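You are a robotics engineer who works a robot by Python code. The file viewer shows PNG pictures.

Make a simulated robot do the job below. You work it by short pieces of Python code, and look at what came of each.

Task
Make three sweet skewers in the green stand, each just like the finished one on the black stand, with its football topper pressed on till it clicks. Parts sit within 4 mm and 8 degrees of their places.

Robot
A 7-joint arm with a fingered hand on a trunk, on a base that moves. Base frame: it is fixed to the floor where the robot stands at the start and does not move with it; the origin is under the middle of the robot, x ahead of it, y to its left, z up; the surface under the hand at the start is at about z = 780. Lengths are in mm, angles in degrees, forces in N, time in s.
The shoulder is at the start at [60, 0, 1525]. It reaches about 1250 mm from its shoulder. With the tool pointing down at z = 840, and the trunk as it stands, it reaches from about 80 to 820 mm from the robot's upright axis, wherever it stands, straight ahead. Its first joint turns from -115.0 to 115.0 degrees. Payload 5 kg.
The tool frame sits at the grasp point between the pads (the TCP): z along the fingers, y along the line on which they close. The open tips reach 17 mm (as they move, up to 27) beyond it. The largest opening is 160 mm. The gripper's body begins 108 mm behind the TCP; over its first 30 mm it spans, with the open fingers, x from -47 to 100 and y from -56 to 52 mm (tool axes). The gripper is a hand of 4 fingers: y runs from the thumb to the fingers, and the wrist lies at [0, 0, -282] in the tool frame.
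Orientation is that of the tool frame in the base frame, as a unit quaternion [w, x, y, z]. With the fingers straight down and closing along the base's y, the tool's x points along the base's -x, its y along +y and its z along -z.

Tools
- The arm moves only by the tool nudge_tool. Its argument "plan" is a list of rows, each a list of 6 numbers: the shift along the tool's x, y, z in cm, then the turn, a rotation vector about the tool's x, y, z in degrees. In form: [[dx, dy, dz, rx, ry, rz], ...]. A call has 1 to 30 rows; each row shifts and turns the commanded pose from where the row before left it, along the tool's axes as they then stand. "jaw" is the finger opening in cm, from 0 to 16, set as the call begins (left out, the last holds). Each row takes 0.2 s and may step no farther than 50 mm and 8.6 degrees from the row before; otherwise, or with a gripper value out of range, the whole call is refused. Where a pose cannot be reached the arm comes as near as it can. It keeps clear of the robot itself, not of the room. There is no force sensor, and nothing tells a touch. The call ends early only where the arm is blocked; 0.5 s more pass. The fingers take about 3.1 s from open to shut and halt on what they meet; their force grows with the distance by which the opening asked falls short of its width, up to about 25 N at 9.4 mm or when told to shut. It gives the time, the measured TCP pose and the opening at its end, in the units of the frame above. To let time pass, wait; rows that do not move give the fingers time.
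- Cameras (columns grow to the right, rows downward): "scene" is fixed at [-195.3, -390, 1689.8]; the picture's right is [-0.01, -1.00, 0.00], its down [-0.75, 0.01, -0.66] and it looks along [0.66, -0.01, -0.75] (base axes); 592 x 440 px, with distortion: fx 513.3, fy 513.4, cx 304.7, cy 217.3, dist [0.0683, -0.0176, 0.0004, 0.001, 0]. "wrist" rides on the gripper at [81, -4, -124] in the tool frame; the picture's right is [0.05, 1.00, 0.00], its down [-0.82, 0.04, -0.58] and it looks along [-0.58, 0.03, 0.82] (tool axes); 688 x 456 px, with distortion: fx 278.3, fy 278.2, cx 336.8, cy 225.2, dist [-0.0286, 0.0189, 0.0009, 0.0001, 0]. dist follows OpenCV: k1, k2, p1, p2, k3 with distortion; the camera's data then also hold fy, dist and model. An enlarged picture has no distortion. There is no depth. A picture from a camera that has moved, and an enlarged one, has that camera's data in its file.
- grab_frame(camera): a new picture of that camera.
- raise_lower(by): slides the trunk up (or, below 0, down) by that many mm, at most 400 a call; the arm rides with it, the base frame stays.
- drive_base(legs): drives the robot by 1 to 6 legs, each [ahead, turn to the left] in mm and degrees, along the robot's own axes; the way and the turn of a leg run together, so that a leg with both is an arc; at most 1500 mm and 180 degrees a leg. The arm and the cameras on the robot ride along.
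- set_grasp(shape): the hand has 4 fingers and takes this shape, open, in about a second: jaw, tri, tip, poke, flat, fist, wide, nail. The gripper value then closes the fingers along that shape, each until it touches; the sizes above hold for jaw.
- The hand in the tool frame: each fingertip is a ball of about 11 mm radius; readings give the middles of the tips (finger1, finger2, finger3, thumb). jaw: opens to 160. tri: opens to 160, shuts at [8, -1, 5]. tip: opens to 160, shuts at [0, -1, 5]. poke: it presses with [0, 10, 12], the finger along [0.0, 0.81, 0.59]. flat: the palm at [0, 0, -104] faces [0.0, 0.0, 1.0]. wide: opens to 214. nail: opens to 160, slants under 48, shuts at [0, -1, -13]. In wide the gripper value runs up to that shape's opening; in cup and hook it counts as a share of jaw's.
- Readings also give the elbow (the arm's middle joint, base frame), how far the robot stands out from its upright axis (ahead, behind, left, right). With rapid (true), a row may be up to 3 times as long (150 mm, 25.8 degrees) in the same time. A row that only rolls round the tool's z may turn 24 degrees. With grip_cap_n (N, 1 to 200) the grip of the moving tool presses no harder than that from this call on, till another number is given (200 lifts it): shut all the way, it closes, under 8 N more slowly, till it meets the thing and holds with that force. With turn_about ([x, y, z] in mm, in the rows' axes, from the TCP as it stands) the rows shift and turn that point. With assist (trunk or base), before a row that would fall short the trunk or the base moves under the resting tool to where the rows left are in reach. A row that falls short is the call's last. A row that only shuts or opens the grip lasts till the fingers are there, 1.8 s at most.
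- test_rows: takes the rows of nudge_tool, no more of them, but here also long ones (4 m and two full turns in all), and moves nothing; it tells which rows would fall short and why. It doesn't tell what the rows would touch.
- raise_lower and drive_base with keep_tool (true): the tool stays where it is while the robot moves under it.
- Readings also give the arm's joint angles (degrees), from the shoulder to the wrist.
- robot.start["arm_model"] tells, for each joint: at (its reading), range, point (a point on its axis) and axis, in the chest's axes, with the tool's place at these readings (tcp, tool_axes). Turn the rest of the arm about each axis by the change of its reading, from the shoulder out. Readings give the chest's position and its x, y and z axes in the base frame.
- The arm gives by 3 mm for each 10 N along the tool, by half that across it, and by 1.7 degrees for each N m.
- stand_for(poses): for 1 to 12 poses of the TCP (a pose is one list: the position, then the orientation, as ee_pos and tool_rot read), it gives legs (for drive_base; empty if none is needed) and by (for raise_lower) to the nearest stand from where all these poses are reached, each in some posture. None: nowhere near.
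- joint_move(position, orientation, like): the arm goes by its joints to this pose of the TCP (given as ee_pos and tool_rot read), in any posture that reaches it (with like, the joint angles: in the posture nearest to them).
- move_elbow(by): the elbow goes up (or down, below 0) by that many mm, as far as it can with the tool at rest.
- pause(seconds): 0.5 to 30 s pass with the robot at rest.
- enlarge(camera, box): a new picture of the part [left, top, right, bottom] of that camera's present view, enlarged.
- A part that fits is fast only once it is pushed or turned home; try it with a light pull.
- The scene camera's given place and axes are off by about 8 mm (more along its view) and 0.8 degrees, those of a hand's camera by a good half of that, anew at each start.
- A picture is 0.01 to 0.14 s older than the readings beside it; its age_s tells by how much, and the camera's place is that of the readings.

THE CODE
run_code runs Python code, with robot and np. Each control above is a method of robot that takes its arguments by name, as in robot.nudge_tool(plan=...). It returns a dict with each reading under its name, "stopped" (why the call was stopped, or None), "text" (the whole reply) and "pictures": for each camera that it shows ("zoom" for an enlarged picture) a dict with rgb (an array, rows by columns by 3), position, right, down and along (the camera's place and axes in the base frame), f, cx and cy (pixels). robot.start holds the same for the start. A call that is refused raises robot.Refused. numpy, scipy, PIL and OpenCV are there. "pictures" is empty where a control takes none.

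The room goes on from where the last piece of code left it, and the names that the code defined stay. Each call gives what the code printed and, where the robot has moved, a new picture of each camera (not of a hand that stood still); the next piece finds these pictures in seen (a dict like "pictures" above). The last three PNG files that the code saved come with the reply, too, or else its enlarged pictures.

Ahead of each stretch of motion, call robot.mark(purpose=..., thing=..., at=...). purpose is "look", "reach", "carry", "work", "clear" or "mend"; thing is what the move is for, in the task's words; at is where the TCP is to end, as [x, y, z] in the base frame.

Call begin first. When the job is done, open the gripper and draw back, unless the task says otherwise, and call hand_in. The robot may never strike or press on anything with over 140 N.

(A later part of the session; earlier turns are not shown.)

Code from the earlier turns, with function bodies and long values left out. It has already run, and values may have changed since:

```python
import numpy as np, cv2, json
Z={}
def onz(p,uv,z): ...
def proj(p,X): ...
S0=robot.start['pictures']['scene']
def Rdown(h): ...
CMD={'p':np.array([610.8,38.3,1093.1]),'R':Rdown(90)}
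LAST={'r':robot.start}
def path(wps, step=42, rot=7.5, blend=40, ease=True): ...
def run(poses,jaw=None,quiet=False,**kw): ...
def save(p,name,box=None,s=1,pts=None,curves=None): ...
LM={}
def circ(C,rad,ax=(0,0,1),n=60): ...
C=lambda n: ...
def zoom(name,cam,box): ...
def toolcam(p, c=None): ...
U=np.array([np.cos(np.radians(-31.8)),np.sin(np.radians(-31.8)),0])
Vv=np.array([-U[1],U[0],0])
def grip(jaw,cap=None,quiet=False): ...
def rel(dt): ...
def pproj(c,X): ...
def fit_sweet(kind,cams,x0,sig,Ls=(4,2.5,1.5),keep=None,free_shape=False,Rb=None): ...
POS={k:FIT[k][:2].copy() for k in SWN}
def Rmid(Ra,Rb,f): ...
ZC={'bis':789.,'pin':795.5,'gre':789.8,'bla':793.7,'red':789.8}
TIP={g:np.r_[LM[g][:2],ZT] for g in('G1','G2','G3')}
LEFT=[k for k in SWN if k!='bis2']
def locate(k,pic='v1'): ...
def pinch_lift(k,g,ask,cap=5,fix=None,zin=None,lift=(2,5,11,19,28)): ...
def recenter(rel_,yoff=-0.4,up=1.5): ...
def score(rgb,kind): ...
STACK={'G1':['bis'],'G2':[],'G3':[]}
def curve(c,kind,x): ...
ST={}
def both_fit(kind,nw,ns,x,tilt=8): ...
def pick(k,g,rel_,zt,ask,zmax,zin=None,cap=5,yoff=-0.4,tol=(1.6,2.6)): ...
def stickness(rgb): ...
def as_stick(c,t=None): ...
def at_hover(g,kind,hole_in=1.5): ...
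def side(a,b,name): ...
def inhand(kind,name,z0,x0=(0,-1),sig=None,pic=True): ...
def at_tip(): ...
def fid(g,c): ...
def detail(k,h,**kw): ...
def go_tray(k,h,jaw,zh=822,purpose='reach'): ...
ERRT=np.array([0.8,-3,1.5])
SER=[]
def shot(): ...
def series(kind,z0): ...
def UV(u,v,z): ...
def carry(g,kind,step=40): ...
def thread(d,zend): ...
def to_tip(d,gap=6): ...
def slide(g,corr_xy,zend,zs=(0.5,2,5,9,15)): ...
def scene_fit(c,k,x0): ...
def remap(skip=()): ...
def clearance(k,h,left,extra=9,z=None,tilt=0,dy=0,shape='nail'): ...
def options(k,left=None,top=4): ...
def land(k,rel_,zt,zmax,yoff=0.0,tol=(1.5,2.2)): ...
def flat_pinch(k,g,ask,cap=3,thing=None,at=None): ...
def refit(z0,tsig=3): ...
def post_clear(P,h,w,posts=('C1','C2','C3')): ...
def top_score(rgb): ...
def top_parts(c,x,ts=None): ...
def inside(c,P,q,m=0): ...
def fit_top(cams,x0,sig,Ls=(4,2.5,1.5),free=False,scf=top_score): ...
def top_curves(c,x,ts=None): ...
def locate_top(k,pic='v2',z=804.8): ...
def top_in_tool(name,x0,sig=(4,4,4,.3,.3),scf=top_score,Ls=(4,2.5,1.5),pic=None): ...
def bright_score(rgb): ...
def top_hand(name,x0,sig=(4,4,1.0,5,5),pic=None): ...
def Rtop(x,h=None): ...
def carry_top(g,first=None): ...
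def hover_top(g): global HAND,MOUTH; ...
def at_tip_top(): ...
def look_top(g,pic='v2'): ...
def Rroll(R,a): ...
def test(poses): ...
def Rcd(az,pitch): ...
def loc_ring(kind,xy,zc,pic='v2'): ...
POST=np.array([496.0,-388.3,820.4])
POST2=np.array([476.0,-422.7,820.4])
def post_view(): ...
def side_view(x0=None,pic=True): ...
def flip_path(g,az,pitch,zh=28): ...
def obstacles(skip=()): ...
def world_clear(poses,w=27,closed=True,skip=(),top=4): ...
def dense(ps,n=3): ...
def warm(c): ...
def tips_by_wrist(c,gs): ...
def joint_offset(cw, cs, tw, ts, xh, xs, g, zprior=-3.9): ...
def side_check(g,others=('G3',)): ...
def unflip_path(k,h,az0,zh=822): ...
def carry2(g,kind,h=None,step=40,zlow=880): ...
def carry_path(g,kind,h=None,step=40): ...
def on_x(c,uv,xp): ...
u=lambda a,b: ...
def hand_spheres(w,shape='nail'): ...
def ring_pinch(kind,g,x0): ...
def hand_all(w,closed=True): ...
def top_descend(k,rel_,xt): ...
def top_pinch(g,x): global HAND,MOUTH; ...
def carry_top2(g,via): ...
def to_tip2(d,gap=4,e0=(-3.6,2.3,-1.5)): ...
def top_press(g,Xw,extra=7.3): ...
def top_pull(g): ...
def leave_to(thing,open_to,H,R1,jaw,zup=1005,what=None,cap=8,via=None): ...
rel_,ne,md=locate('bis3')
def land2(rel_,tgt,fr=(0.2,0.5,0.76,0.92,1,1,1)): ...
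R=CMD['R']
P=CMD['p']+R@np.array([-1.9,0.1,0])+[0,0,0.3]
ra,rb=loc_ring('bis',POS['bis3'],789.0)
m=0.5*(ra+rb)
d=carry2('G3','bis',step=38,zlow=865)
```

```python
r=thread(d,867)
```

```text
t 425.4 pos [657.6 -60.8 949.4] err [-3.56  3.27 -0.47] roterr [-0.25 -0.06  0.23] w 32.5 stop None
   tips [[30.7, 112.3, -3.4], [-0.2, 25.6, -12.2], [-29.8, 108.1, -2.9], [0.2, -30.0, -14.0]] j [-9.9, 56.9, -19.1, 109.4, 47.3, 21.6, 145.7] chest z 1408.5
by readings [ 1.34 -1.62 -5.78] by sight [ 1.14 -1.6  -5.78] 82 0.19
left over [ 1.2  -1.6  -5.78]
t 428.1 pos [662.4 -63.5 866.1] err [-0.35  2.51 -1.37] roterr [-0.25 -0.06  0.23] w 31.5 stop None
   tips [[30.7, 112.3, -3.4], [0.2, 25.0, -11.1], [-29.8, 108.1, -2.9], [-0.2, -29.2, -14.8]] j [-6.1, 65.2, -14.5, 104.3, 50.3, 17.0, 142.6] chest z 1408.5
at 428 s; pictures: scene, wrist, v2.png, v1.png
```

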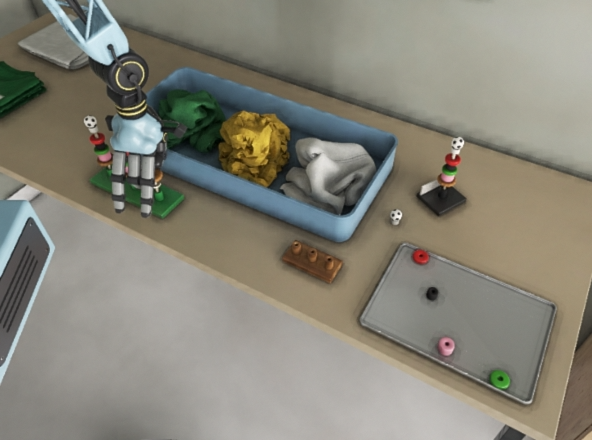

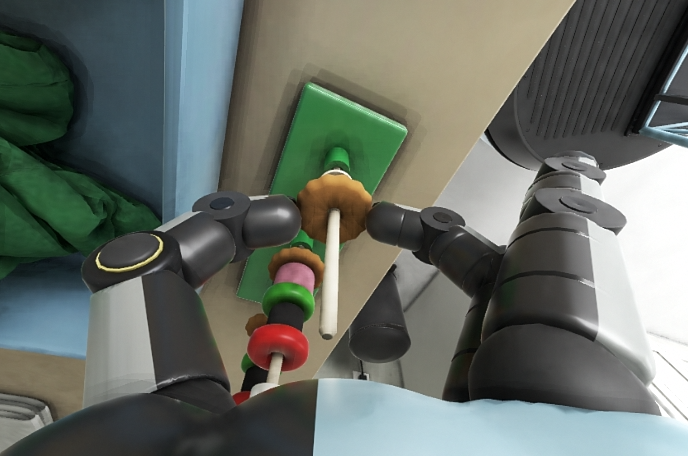

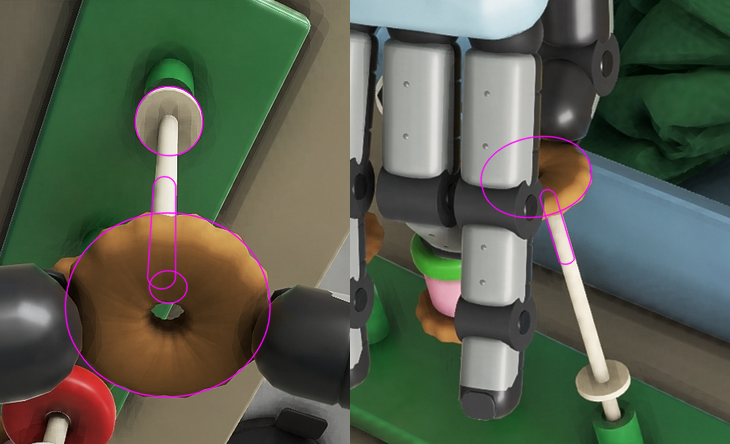

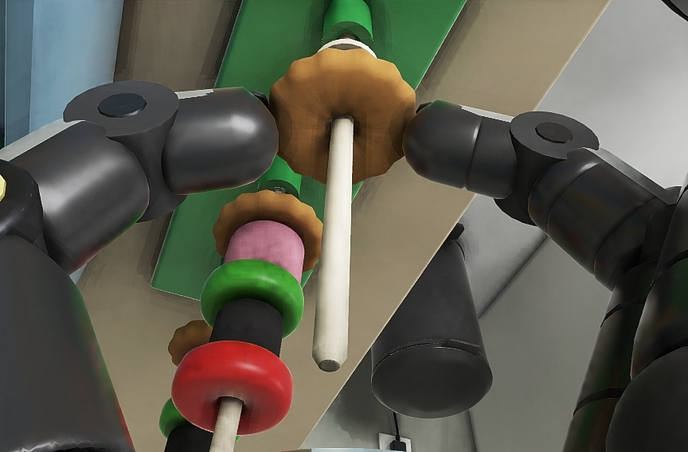

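```python
STACK['G3'].append('bis');remap()
for k in LEFT: options(k,top=5)
cs_=[(h,*np.round(clearance('pink3',h,LEFT,extra=8,z=784),1)) for h in range(196,272,4)];print(cs_)
```

```text
pink3 [-0.61 -2.33]; black2 [-0.08 -2.11]; red1 [-0.16 -1.62]; green3 [-0.64 -2.41]; 
tray turned 0.11 moved [-0.37 -2.12] resid 0.4
pink3 ['232:11.5/6.7', '258:4.4/4.7', '210:0.1/-1.5', '94:-1.4/6.0', '274:-1.8/26.4']
black2 ['226:35.7/34.8', '250:35.1/36.4', '266:39.3/7.6', '96:47.5/6.3', '294:47.1/6.1']
red1 ['256:1.4/4.9', '226:1.3/10.4', '210:-2.8/12.3', '272:-3.1/10.5', '94:-3.4/25.6']
green3 ['236:3.8/45.4', '252:0.4/40.8', '220:-1.6/40.3', '268:-3.4/26.5', '94:-3.9/17.0']
[(196, np.float64(-4.1), np.float64(22.2)), (200, np.float64(-3.3), np.float64(15.5)), (204, np.float64(-2.2), np.float64(8.3)), (208, np.float64(-1.0), np.float64(1.1)), (212, np.float64(0.4), np.float64(-4.0)), (216, np.float64(2.1), np.float64(-3.0)), (220, np.float64(4.1), np.float64(-2.5)), (224, np.float64(6.4), np.float64(-1.4)), (228, np.float64(8.9), np.float64(1.7)), (232, np.float64(11.3), np.float64(6.4)), (236, np.float64(13.4), np.float64(-0.5)), (240, np.float64(13.7), np.float64(-4.5)), (244, np.float64(11.7), np.float64(-1.7)), (248, np.float64(9.7), np.float64(-2.4)), (252, np.float64(7.5), np.float64(-1.1)), (256, np.float64(5.2), np.float64(2.3)), (260, np.float64(3.1), np.float64(6.9)), (264, np.float64(1.2), np.float64(12.3)), (268, np.float64(-0.4), np.float64(18.4))]
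at 428 s; pictures: 732_zoom.png
```

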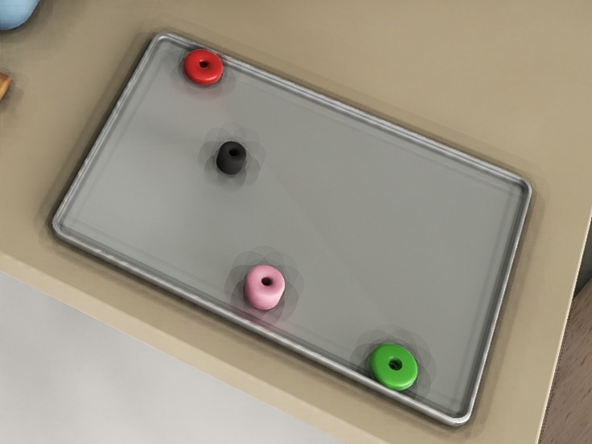

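```python
r=leave_to('biscuit',45,np.r_[POS['pink3'],826]-ERRT,Rdown(260),38,zup=985,what='pink sweet',cap=5)
rel_,ne,md=locate('pink3')
uv=proj(C(S0),np.r_[LM['G2'][:2],890]);zoom('st','scene',[uv[0]-65,uv[1]-55,uv[0]+65,uv[1]+50]);save(Z['st'],'v2')
```

```text
21 every row is in reach [('G3stick', (21.1, 0, 'fing')), ('table', (45.1, 56, 'fing')), ('G2ball', (47.0, 0, 'thumb'))]
t 434.8 pos [ 269.9 -668.6  823.7] err [ 3.14 -3.55 -0.8 ] roterr [-0.12 -0.1   0.6 ] w 37.5 stop None
   tips [[30.0, 123.5, -15.2], [0.7, 30.2, -10.6], [-30.7, 124.1, -15.7], [0.0, -31.2, -14.7]] j [76.2, 72.7, 5.0, 86.0, -12.4, 21.6, 36.4] chest z 1412.1
pink3 seen at [ 267.89 -670.53] vs map [ 0.33 -2.48] in tool [-1.68  2.47 28.21] [90] 0.13
at 435 s; pictures: scene, wrist, v1.png, v2.png
```

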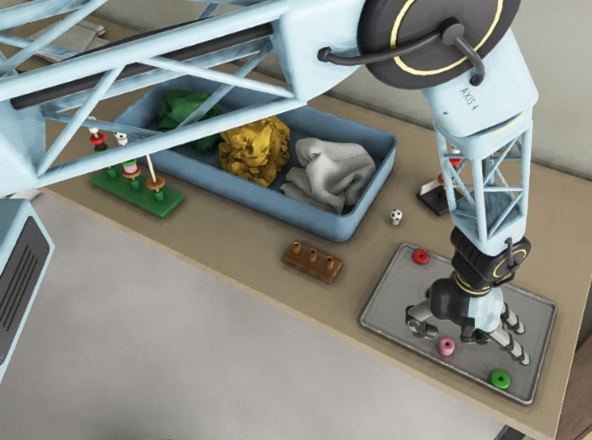

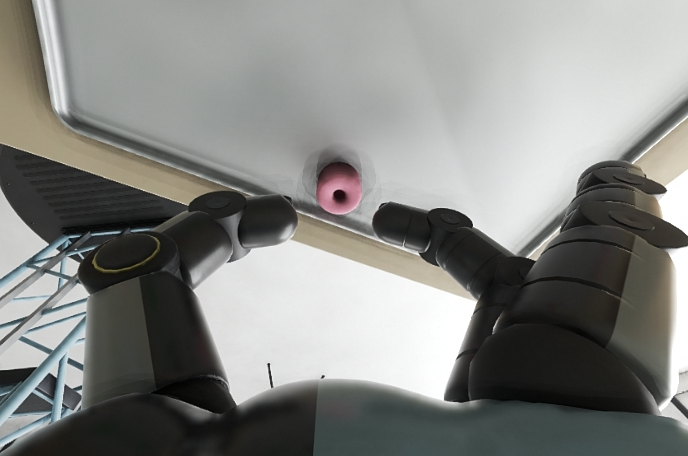

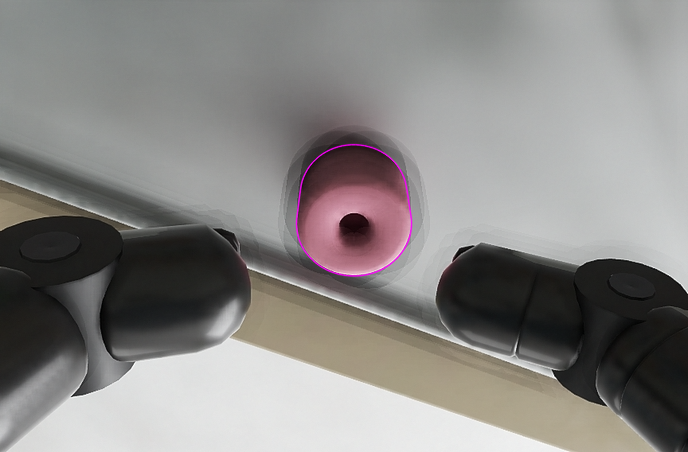

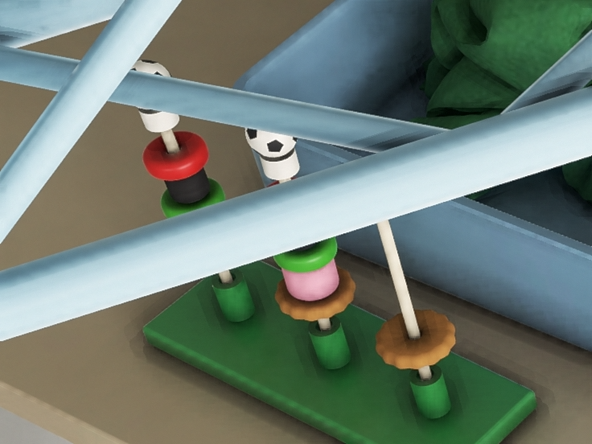

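```python
ok=land('pink3',rel_,784.3,786.2,yoff=-0.6);print(ok)
if ok:
    HAND=pinch_lift('pink3','G3',18,5,zin=LAST['r']['ee_pos'][2]-ZC['pin']);LEFT.remove('pink3')
```

```text
t 436.2 pos [ 267.1 -669.8  785.6] err [ 2.53 -2.02  0.5 ] roterr [-0.12 -0.1   0.6 ] w 37.5 stop None
   tips [[30.0, 123.5, -15.2], [0.7, 30.2, -10.6], [-30.7, 124.1, -15.7], [0.0, -31.2, -14.7]] j [76.2, 76.9, 4.7, 82.4, -12.2, 21.0, 35.8] chest z 1412.1
pink3 seen at [ 268.42 -668.73] vs map [ 0.87 -0.68] in tool [ 1.18 -1.35 -9.84] [90] 0.15
True
t 437.7 pos [ 267.7 -670.1  786.1] err [ 3.13 -2.32  1.  ] roterr [-0.37 -0.31  0.36] w 23.3 stop None
   tips [[30.9, 113.9, -5.9], [0.6, 20.6, -12.2], [-30.1, 114.7, -7.9], [0.3, -25.6, -14.2]] j [76.2, 76.8, 4.6, 82.5, -12.2, 20.8, 35.9] chest z 1412.2
t 439.2 pos [ 268.1 -668.9  814.2] err [ 3.53 -1.12  1.1 ] roterr [-0.14 -0.33  0.48] w 22.6 stop None
   tips [[30.9, 101.1, 2.2], [0.6, 20.6, -12.2], [-30.6, 99.3, 2.5], [0.3, -25.6, -14.2]] j [76.1, 73.9, 4.7, 84.9, -11.8, 21.5, 35.7] chest z 1412.1
in hand [ 0.85 -1.61 -9.47  1.3  -0.74] [78] 0.07
at 439 s; pictures: scene, wrist, v2.png, v1.png
```

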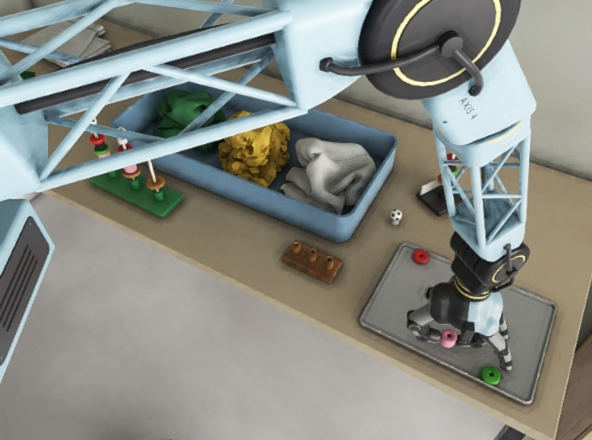

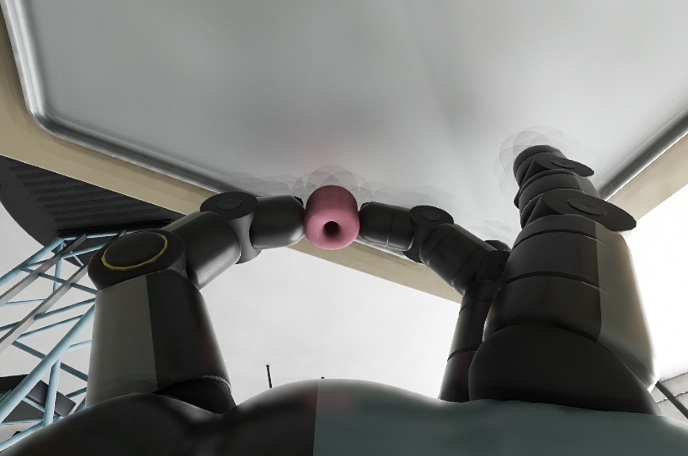

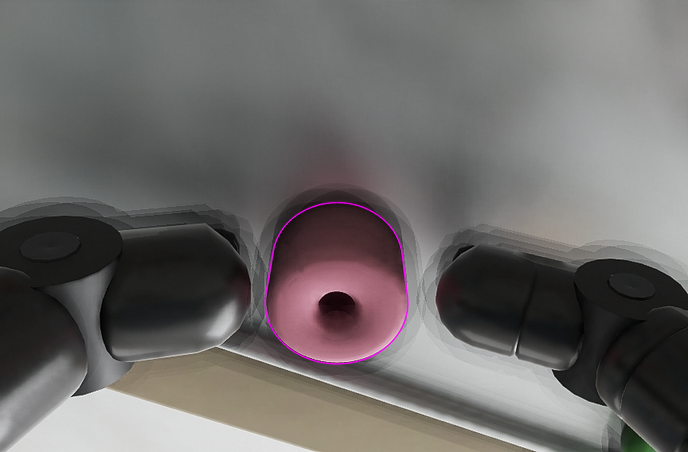

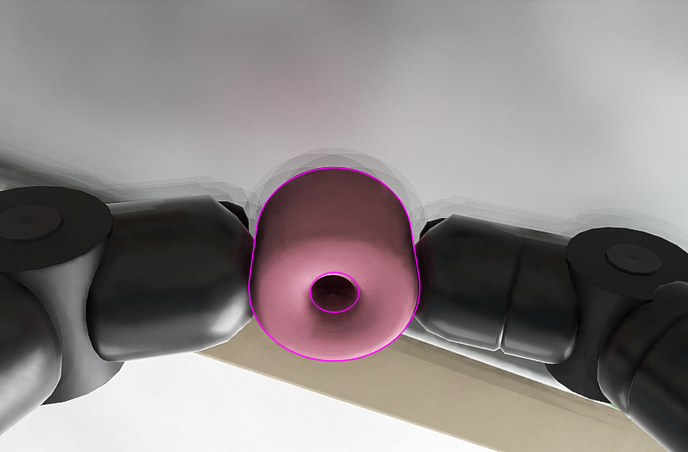

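```python
d=carry2('G3','pin',zlow=865);print(d,ST['agree'])
zoom('trayN','scene',[440,320,560,410]);c=C('trayN');g0=onz(C(S0),(490,375),790)
x,sh,ne,md,E=fit_sweet('gre',[c],[*g0,0,0],[8,8,.01,4,4],Ls=(8,4,2,1.5));print('green3',x,ne,md,x[:3]@U,x[:3]@Vv);save(c,'v2',curves=[curve(c,'gre',x)]);G3X=x
```

```text
22 every row is in reach [('table', (32.0, 0, 'idle')), ('bin', (38.4, 30, 'thumb')), ('G3stick', (42.3, 65, 'fing'))]
t 444.2 pos [656.4 -59.6 980.3] err [-2.81  4.68 -1.3 ] roterr [0.   0.   0.39] w 22.6 stop None
   tips [[30.9, 101.1, 2.2], [0.6, 20.6, -12.2], [-30.6, 99.3, 2.5], [0.3, -25.6, -14.2]] j [-11.6, 53.9, -21.5, 110.7, 46.1, 24.4, 146.7] chest z 1408.2
tip by scene [663.66 -63.92] [135] 0.08
tip by wrist [663.22 -63.79] minus scene [-0.44  0.13] [126] 0.08
in hand [ 1.24 -1.61 -9.45  0.51 -0.31] [78] 0.12
hole [657.79 -61.03 980.07] fid bis [661.81 -63.87 846.2    0.08  -0.02] 85 0.36
[  5.45  -2.66 -36.47] 0.4550133602136965
green3 [ 213.44 -737.95  790.      3.63    1.91] [90] 0.08108881225536904 570.271496227252 -514.7076037429076
at 444 s; pictures: scene, wrist, v3.png, v2.png
```

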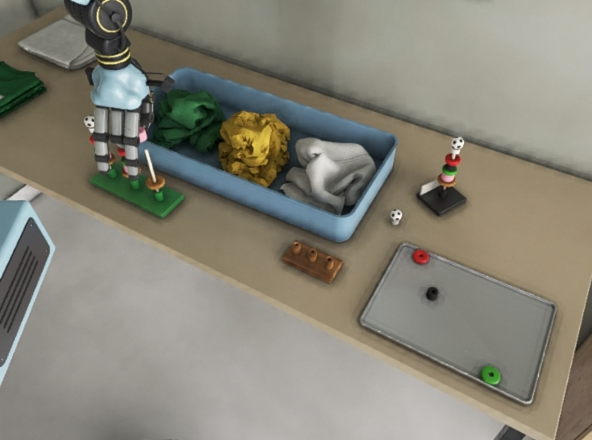

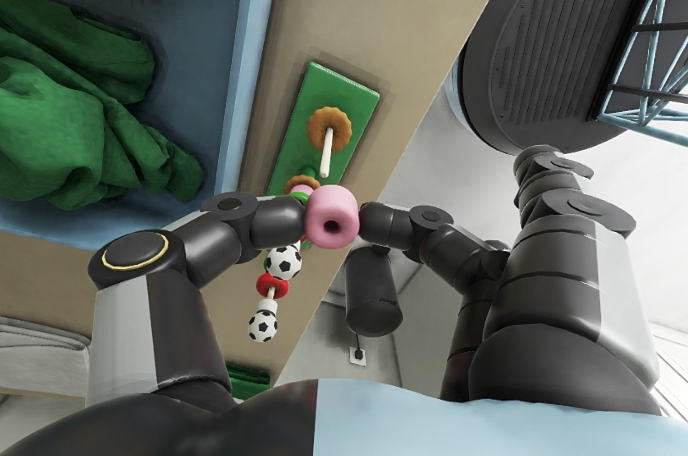

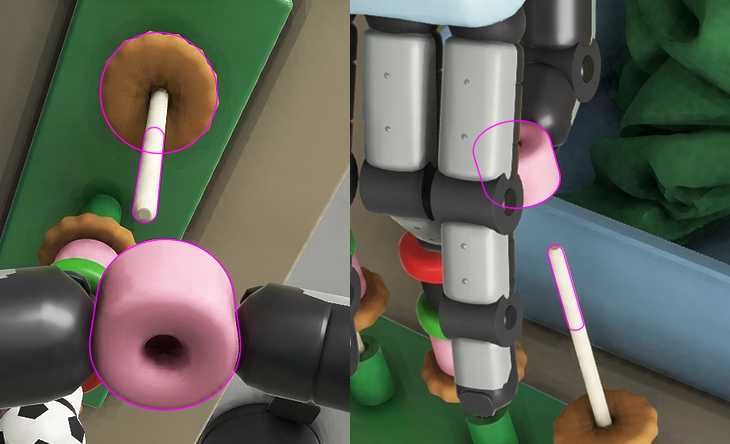

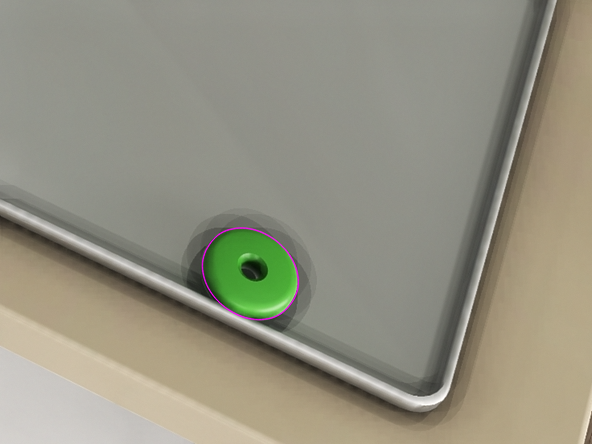

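```python
POS['green3']=G3X[:2].copy()
r=thread(d,867)
```

```text
t 445.6 pos [662.2 -61.  949.6] err [-1.57  3.47 -0.73] roterr [0.   0.   0.55] w 22.6 stop None
   tips [[30.9, 101.1, 2.2], [0.6, 20.6, -12.2], [-30.6, 99.3, 2.5], [0.3, -25.6, -14.2]] j [-10.1, 57.1, -19.7, 108.6, 47.4, 22.8, 145.6] chest z 1408.2
by readings [-0.52 -1.17 -5.66] by sight [-0.4  -1.32 -5.66] 85 0.34
left over [-0.44 -1.28 -5.66]
t 448.3 pos [659.5 -62.6 866.4] err [-2.38  3.34 -1.33] roterr [0.   0.   0.39] w 22.6 stop None
   tips [[30.9, 101.1, 2.2], [0.6, 20.6, -12.2], [-30.6, 99.3, 2.5], [0.3, -25.6, -14.2]] j [-5.6, 65.1, -14.0, 104.5, 49.6, 17.0, 142.8] chest z 1408.5
at 448 s; pictures: scene, wrist, v2.png, v1.png
```

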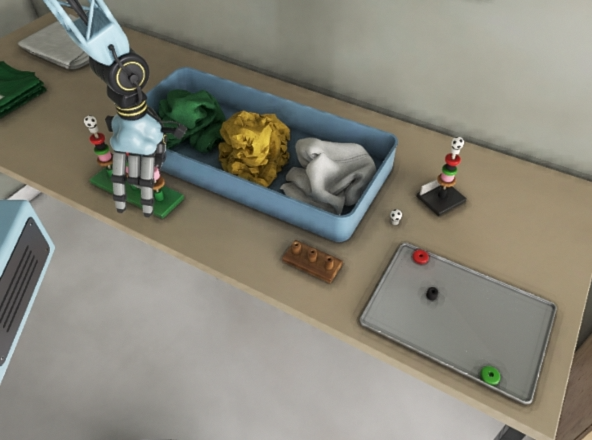

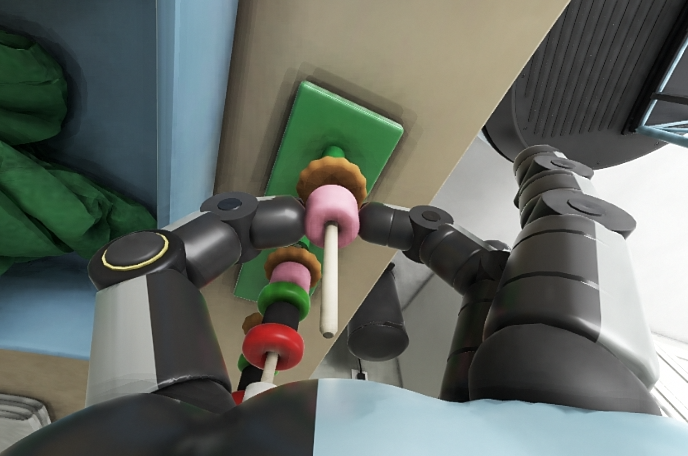

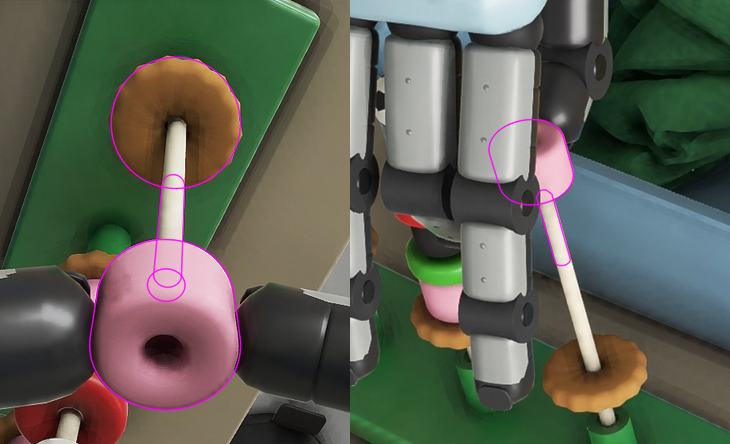

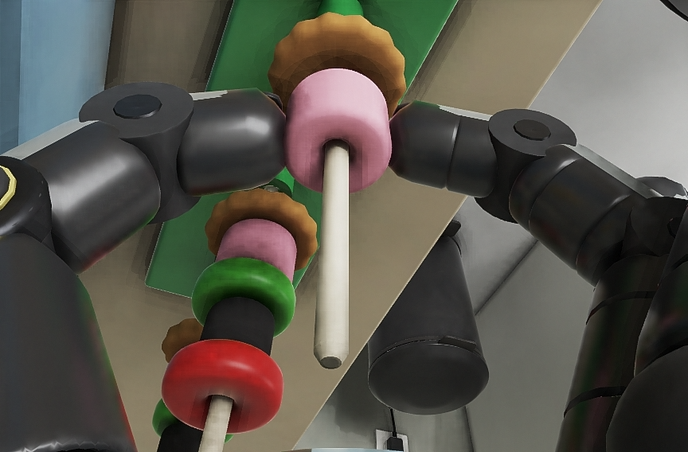

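```python
STACK['G3'].append('pin');options('green3')
r=leave_to('pink sweet',38,np.r_[POS['green3'],822]-np.array([2.5,-2.5,0.5]),Rdown(238),38.5,zup=985,what='green ring',cap=5)
rel_,ne,md=locate('green3')
uv=proj(C(S0),np.r_[LM['G2'][:2],890]);zoom('st','scene',[uv[0]-65,uv[1]-55,uv[0]+65,uv[1]+50]);save(Z['st'],'v2')
```

```text
green3 ['238:4.9/34.2', '254:-0.6/26.7', '222:-1.3/37.2', '270:-3.6/10.6']
23 every row is in reach [('G3stick', (20.1, 0, 'thumb')), ('table', (42.1, 62, 'fing')), ('G2ball', (46.2, 0, 'thumb'))]
t 455.0 pos [ 212.7 -735.8  822. ] err [ 1.76 -0.35  0.5 ] roterr [-0.08  0.14  0.42] w 37.3 stop None
   tips [[29.1, 123.4, -15.0], [0.3, 28.5, -11.4], [-29.5, 124.4, -15.3], [0.4, -31.3, -14.5]] j [79.0, 75.7, 1.3, 76.0, -2.9, 28.2, 45.4] chest z 1407.5
green3 seen at [ 213.05 -738.17] vs map [-0.39 -0.22] in tool [ 1.64  1.92 32.02] [89] 0.16
at 455 s; pictures: scene, wrist, v1.png, v2.png
```

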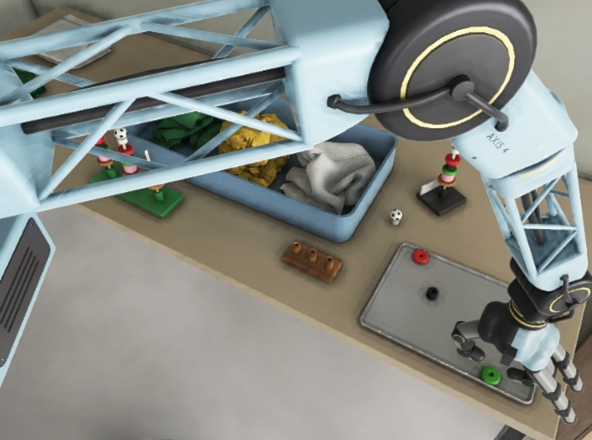

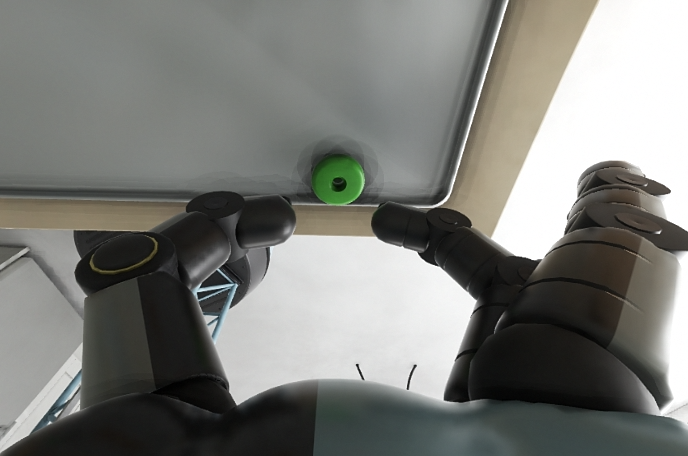

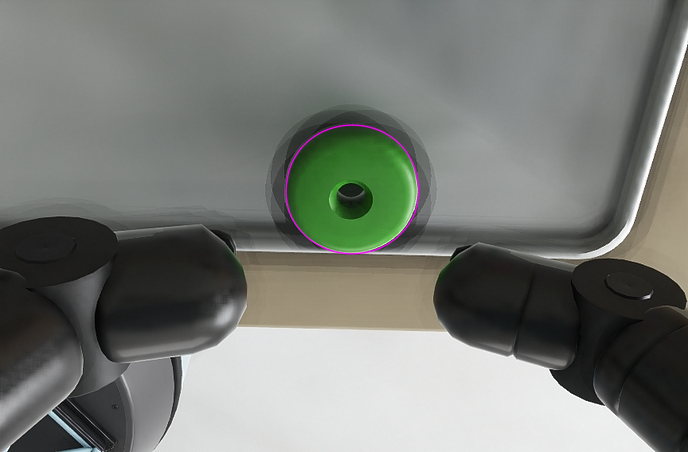

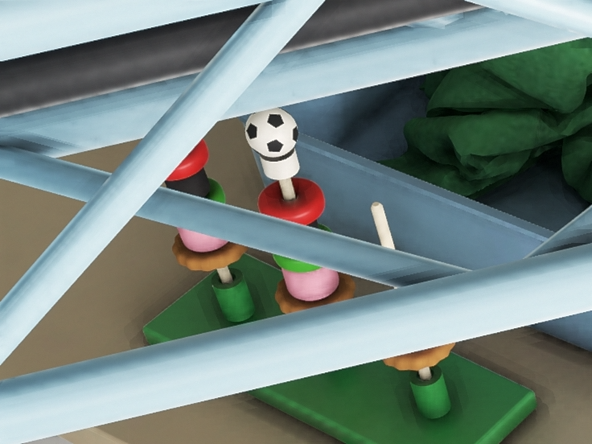

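```python
robot.mark(purpose='mend',thing='green ring',at=[*POS['green3'].tolist(),787.5])
land2(rel_,(0.5,-1.0,-2.5))
ra,rb=loc_ring('gre',POS['green3'],790.05)
c=C('loc');print(fit_sweet('gre',[toolcam(Z['loc'])],[*rb,0,0],[4,4,3,6,6],Ls=(2.5,1.5))[:4])
```

```text
t 456.4 pos [ 214.4 -741.   788. ] err [ 4.04 -2.47  1.02] roterr [-0.19  0.17  0.42] w 37.3 stop None
   tips [[29.1, 123.4, -15.0], [0.3, 28.5, -11.4], [-29.5, 124.4, -15.3], [0.4, -31.3, -14.5]] j [78.8, 79.6, 1.0, 72.1, -2.5, 28.2, 45.2] chest z 1407.5
by height [-1.04 -1.33 -2.13] [73] 0.23 | by size [-2.44 -1.29 -0.07] 0.11
(array([-2.89, -1.3 ,  0.76,  1.18, -1.8 ]), array([16.87, 12.1 ,  4.5 ]), [75], 0.0981464875116627)
at 456 s; pictures: scene, wrist, v2.png
```

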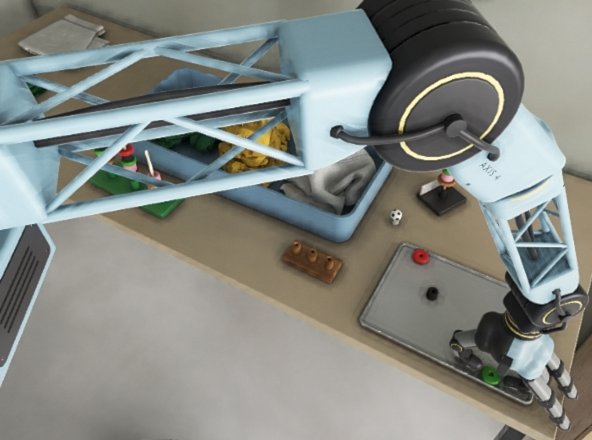

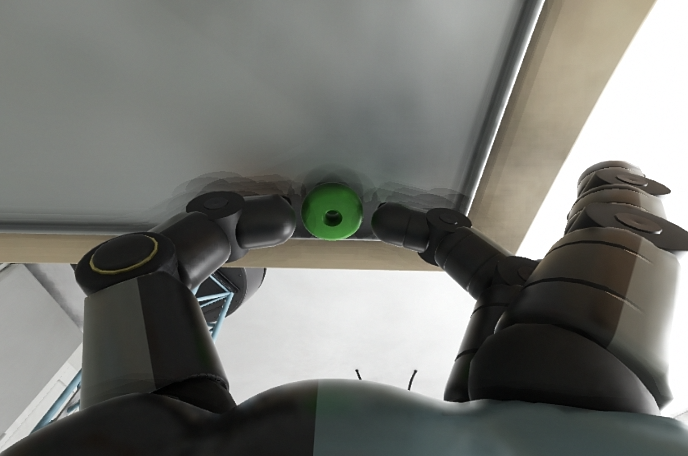

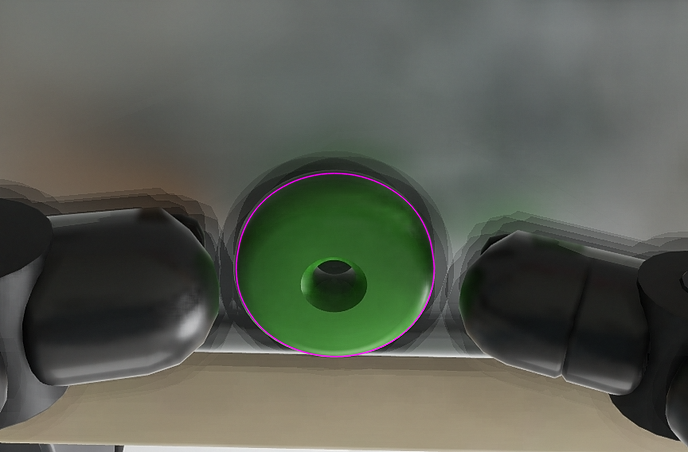

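```python
R=CMD['R'];P=CMD['p']+R@np.array([-1.6,-0.2,1.4])
r=run([(P,R)]*3);ra,rb=loc_ring('gre',POS['green3'],790.05)
m=0.6*ra+0.4*rb
def ring_close(kind):
    R=CMD['R'];P=CMD['p'].copy();SER.clear();shot();grip(21,3,quiet=True);run([(P,R)]*2,quiet=True);shot()
    run([(P+[0,0,z],R) for z in (0.4,1,2,4,8,14,20,22,22)],quiet=True);shot()
    series(kind,-3);return fit_sweet(kind,[toolcam(SER[-1][1])],[0,-1.5,-1.5,0,0],(4,4,0.3,6,4),Ls=(5,2.5,1.5))[0]
if abs(m[0])<1.8 and abs(m[1]+1)<1.8 and -4.2<m[2]<-1.5:
    HAND=ring_close('gre');print(HAND)
```

```text
t 457.2 pos [ 211.  -737.8  788.1] err [ 1.89 -0.28  2.52] roterr [-0.19  0.17  0.42] w 37.3 stop None
   tips [[29.1, 123.4, -15.0], [0.3, 28.5, -11.4], [-29.5, 124.4, -15.3], [0.4, -31.3, -14.5]] j [79.0, 79.5, 1.0, 72.5, -2.6, 27.8, 45.0] chest z 1407.5
by height [ 1.22 -1.13 -1.91] [71] 0.14 | by size [ 0.28 -1.07 -0.58] 0.12
at 457 s; pictures: scene, wrist, v2.png
```

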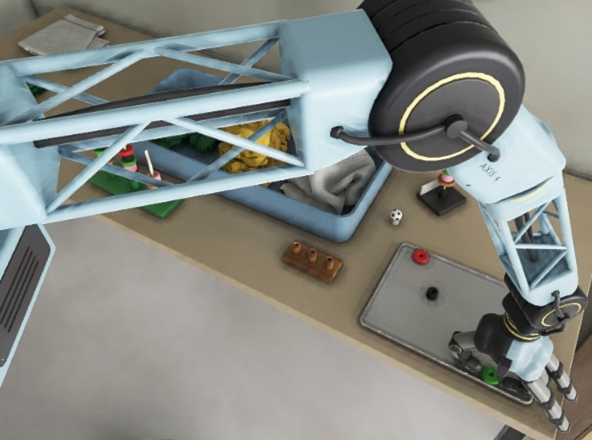

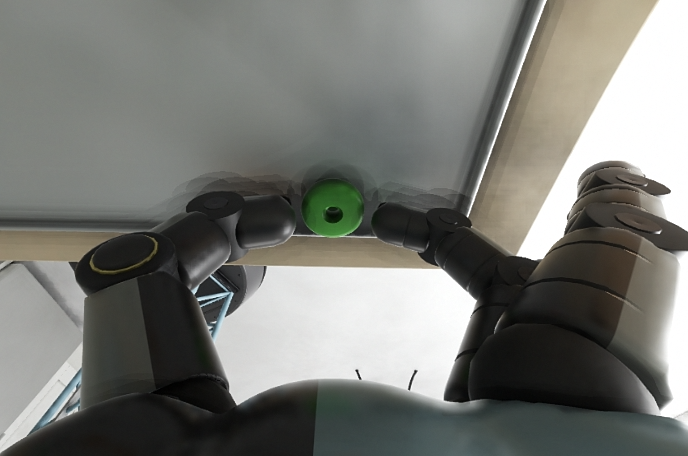

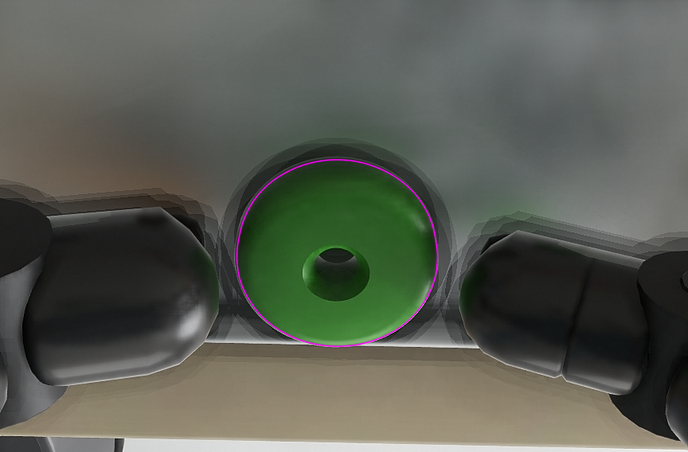

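```python
R=CMD['R'];P=CMD['p']+R@np.array([0.2,0,1.1]);run([(P,R)],quiet=True)
HAND=ring_close('gre');print(HAND)
```

```text
457.7 z 785.2 w 37.3 [[29.1, 123.4, -15.0], [0.3, 28.5, -11.4], [-29.5, 124.4, -15.3], [0.4, -31.3, -14.5]] fit [ 0.02 -1.3  -1.36  1.45 -1.94] | z fixed [ 1.01 -1.38] [65]
459.6 z 785.7 w 26.5 [[29.3, 111.1, -4.0], [0.8, 22.9, -12.0], [-30.2, 111.4, -3.7], [0.7, -27.9, -14.4]] fit [-0.13 -1.68 -0.16  3.41 -2.2 ] | z fixed [ 1.52 -1.83] [60]
461.8 z 807.6 w 25.3 [[29.3, 111.1, -4.0], [-0.1, 22.0, -11.2], [-30.6, 109.2, -4.1], [-0.1, -27.2, -14.8]] fit [ 0.18 -1.28  1.88  5.15 -6.03] | z fixed [ 3.03 -1.75] [71]
[ 0.59 -1.39  1.2   4.4  -4.78]
at 462 s; pictures: scene, wrist, v1.png
```

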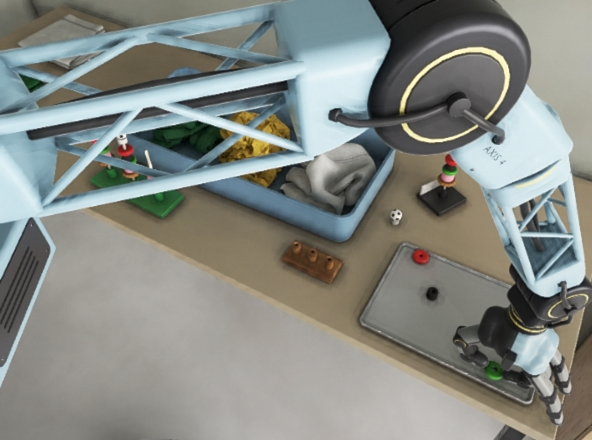

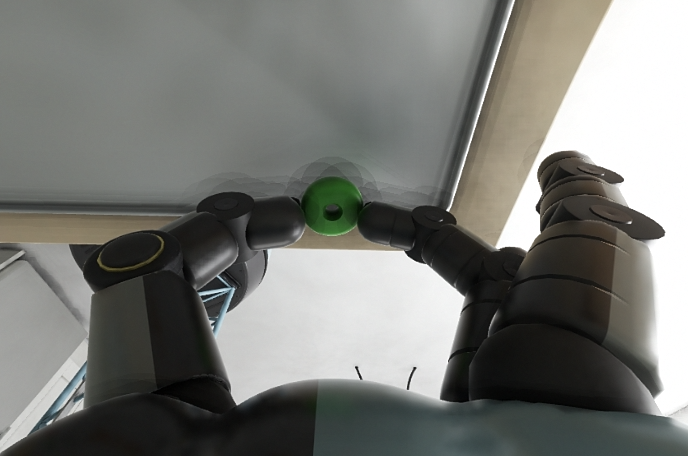

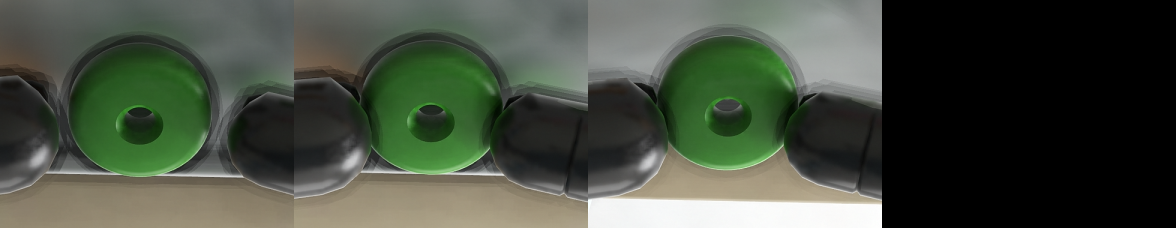

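```python
zoom('a','wrist',[275,160,395,250]);uv=proj(C(S0),np.array(LAST['r']['ee_pos']));zoom('b','scene',[uv[0]-32,uv[1]-28,uv[0]+32,uv[1]+20])
cw,cs=C('a'),C('b');tp,tR=cw['tp'],cw['tR'];ft=np.array(LAST['r']['fingertips'])
y,ax=both_fit('gre','a','b',HAND)
save(cs,'v2',curves=[curve(cs,'gre',y)]+[pproj(cs,circ(tp+tR@ft[i],rr,tp+tR@ft[i]-cs['position'])) for i,rr in((1,11),(3,13))],s=1.6)
```

```text
both [ 214.62 -739.56  808.44    1.37    2.55] [57, 70] 0.09 in tool [ 2.02 -1.89 -0.85] up in tool [ 0.05  0.   -1.  ]
at 462 s; pictures: v1.png, v2.png
```

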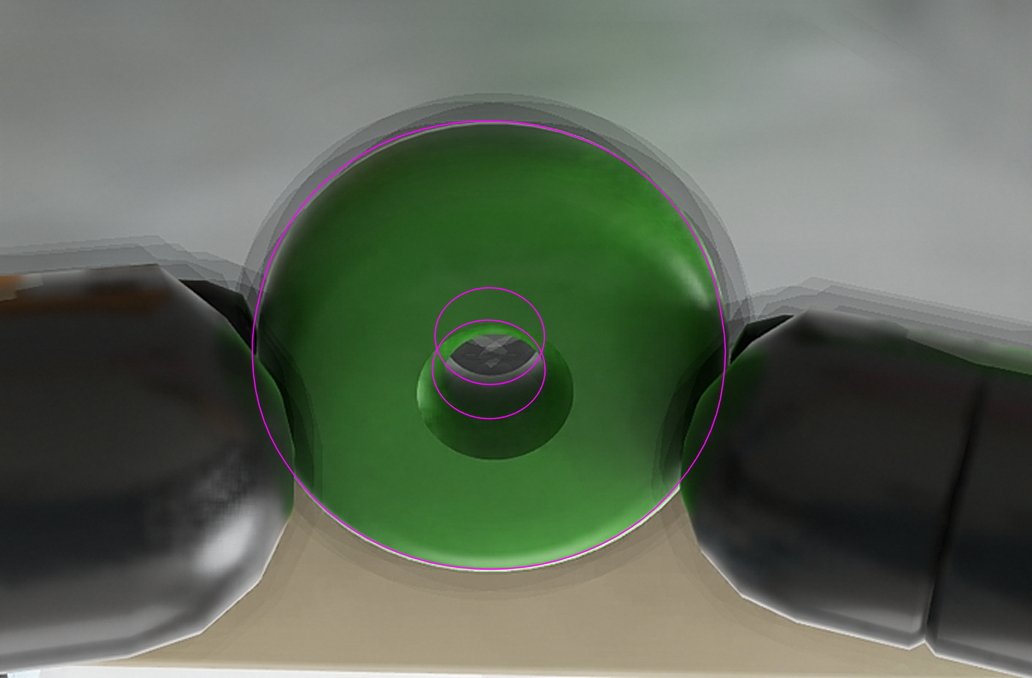

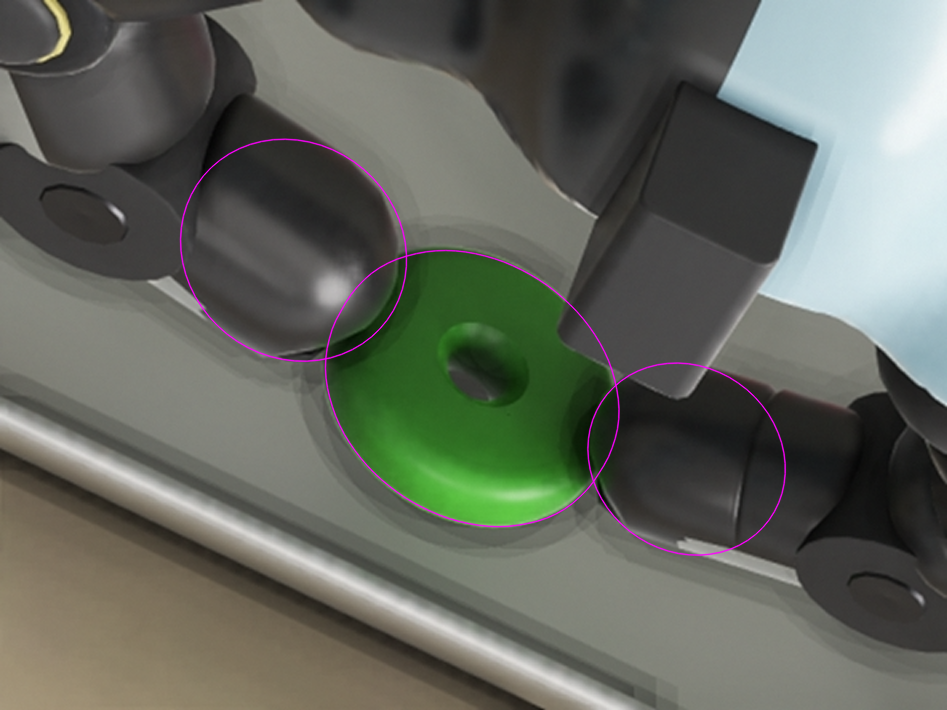

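```python
LEFT.remove('green3');HAND=np.array([2.0,-1.8,-0.85,1,-1])
R0=CMD['R'];R1=Rdown(228);p0=CMD['p'].copy()
H=POST+[0,0,36]-R1@np.r_[HAND[:2],0]-[1.0,0.0,0]
robot.mark(purpose='mend',thing='green ring',at=[*POST[:2].tolist(),827])
ps=path([(UV(582,-470,828),R0),(UV(612,-250,850),Rmid(R0,R1,.6)),(H,R1)],step=32,rot=7,blend=50)
print(len(ps),world_clear(dense(ps),top=3))
r=run(ps+[ps[-1]]*2)
zoom('hw','wrist',[235,85,435,265]);cw=C('hw');x=inhand('gre','hw',HAND[2],x0=HAND[:2],sig=(4,4,.2,6,6),pic=None)
save(cw,'v1',curves=[curve(toolcam(Z['hw']),'gre',x)]+[pproj(cw,circ(p,rr)) for p in(POST,POST2) for rr in (9,5.5)],s=1.4)
Xw=cw['tp']+cw['tR']@x[:3];print(Xw,Xw-POST)
```

```text
16 [('table', (21.6, 0, 'idle')), ('bin', (24.2, 47, 'thumb')), ('C3', (32.9, 34, 'thumb'))]
t 465.6 pos [ 491.3 -387.4  858.7] err [-1.01  0.9   2.3 ] roterr [-0.17  0.19  0.53] w 25.2 stop None
   tips [[29.9, 110.7, -3.3], [-0.1, 22.0, -11.2], [-30.6, 109.2, -4.1], [-0.1, -27.2, -14.8]] j [39.7, 63.9, -2.6, 107.6, 15.3, 8.7, 75.5] chest z 1407.8
in hand [ 1.29 -1.58  0.46  0.62 -2.88] [83] 0.05
[ 493.28 -387.13  858.22] [-2.72  1.17 37.82]
at 466 s; pictures: scene, wrist, v1.png
```

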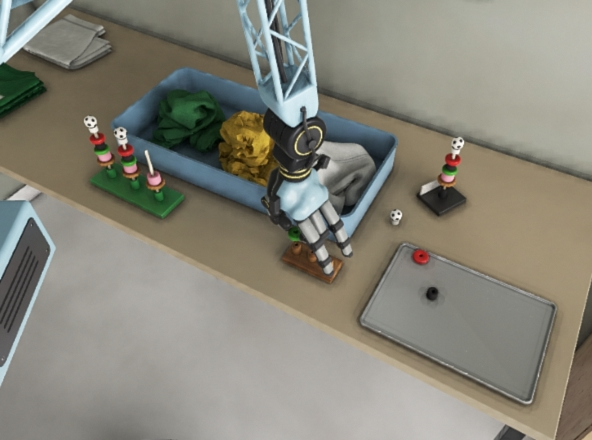

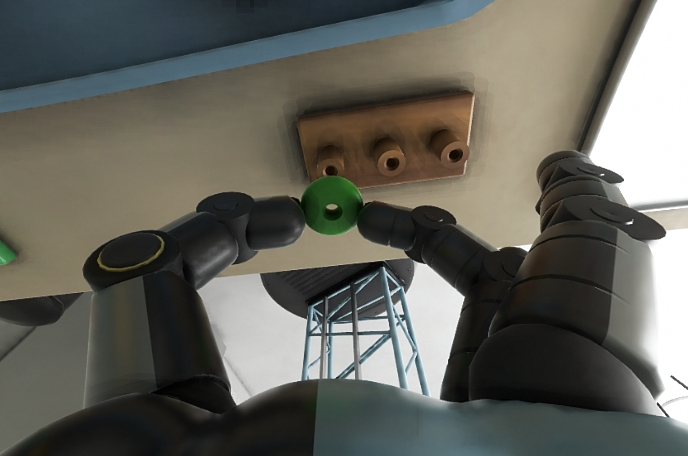

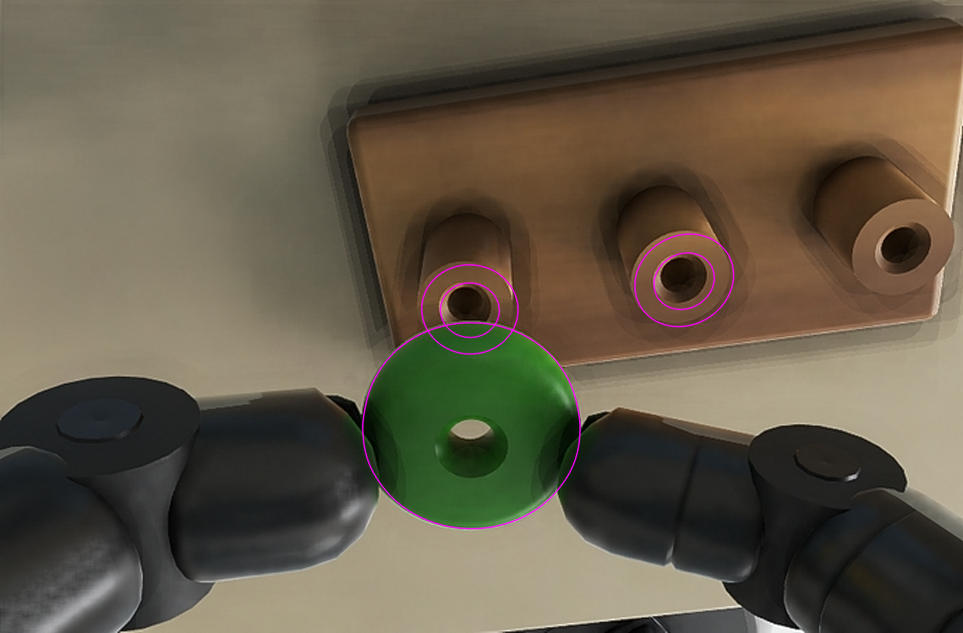

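```python
HAND=x;d=np.array([3.0,-0.7,-30.8]);R=CMD['R'];p0=CMD['p'].copy()
r=run([(p0+d*[min(1,f*2),min(1,f*2),f],R) for f in (0.2,0.5,0.76,0.92,1,1,1)]);post_view()
```

```text
t 467.2 pos [ 495.9 -388.   826.8] err [0.59 1.   1.2 ] roterr [-0.11  0.04  0.53] w 25.1 stop None
   tips [[29.9, 110.7, -3.3], [-0.1, 22.0, -11.2], [-30.6, 109.2, -4.1], [-0.1, -27.2, -14.8]] j [39.7, 67.6, -2.4, 104.7, 15.7, 7.9, 75.3] chest z 1407.8
in hand [ 1.21 -1.63  0.6   0.21 -2.85] [85] 0.07
ring [ 497.92 -387.74  826.24] off post [1.92 0.56]
at 467 s; pictures: scene, wrist, v1.png, v2.png
```

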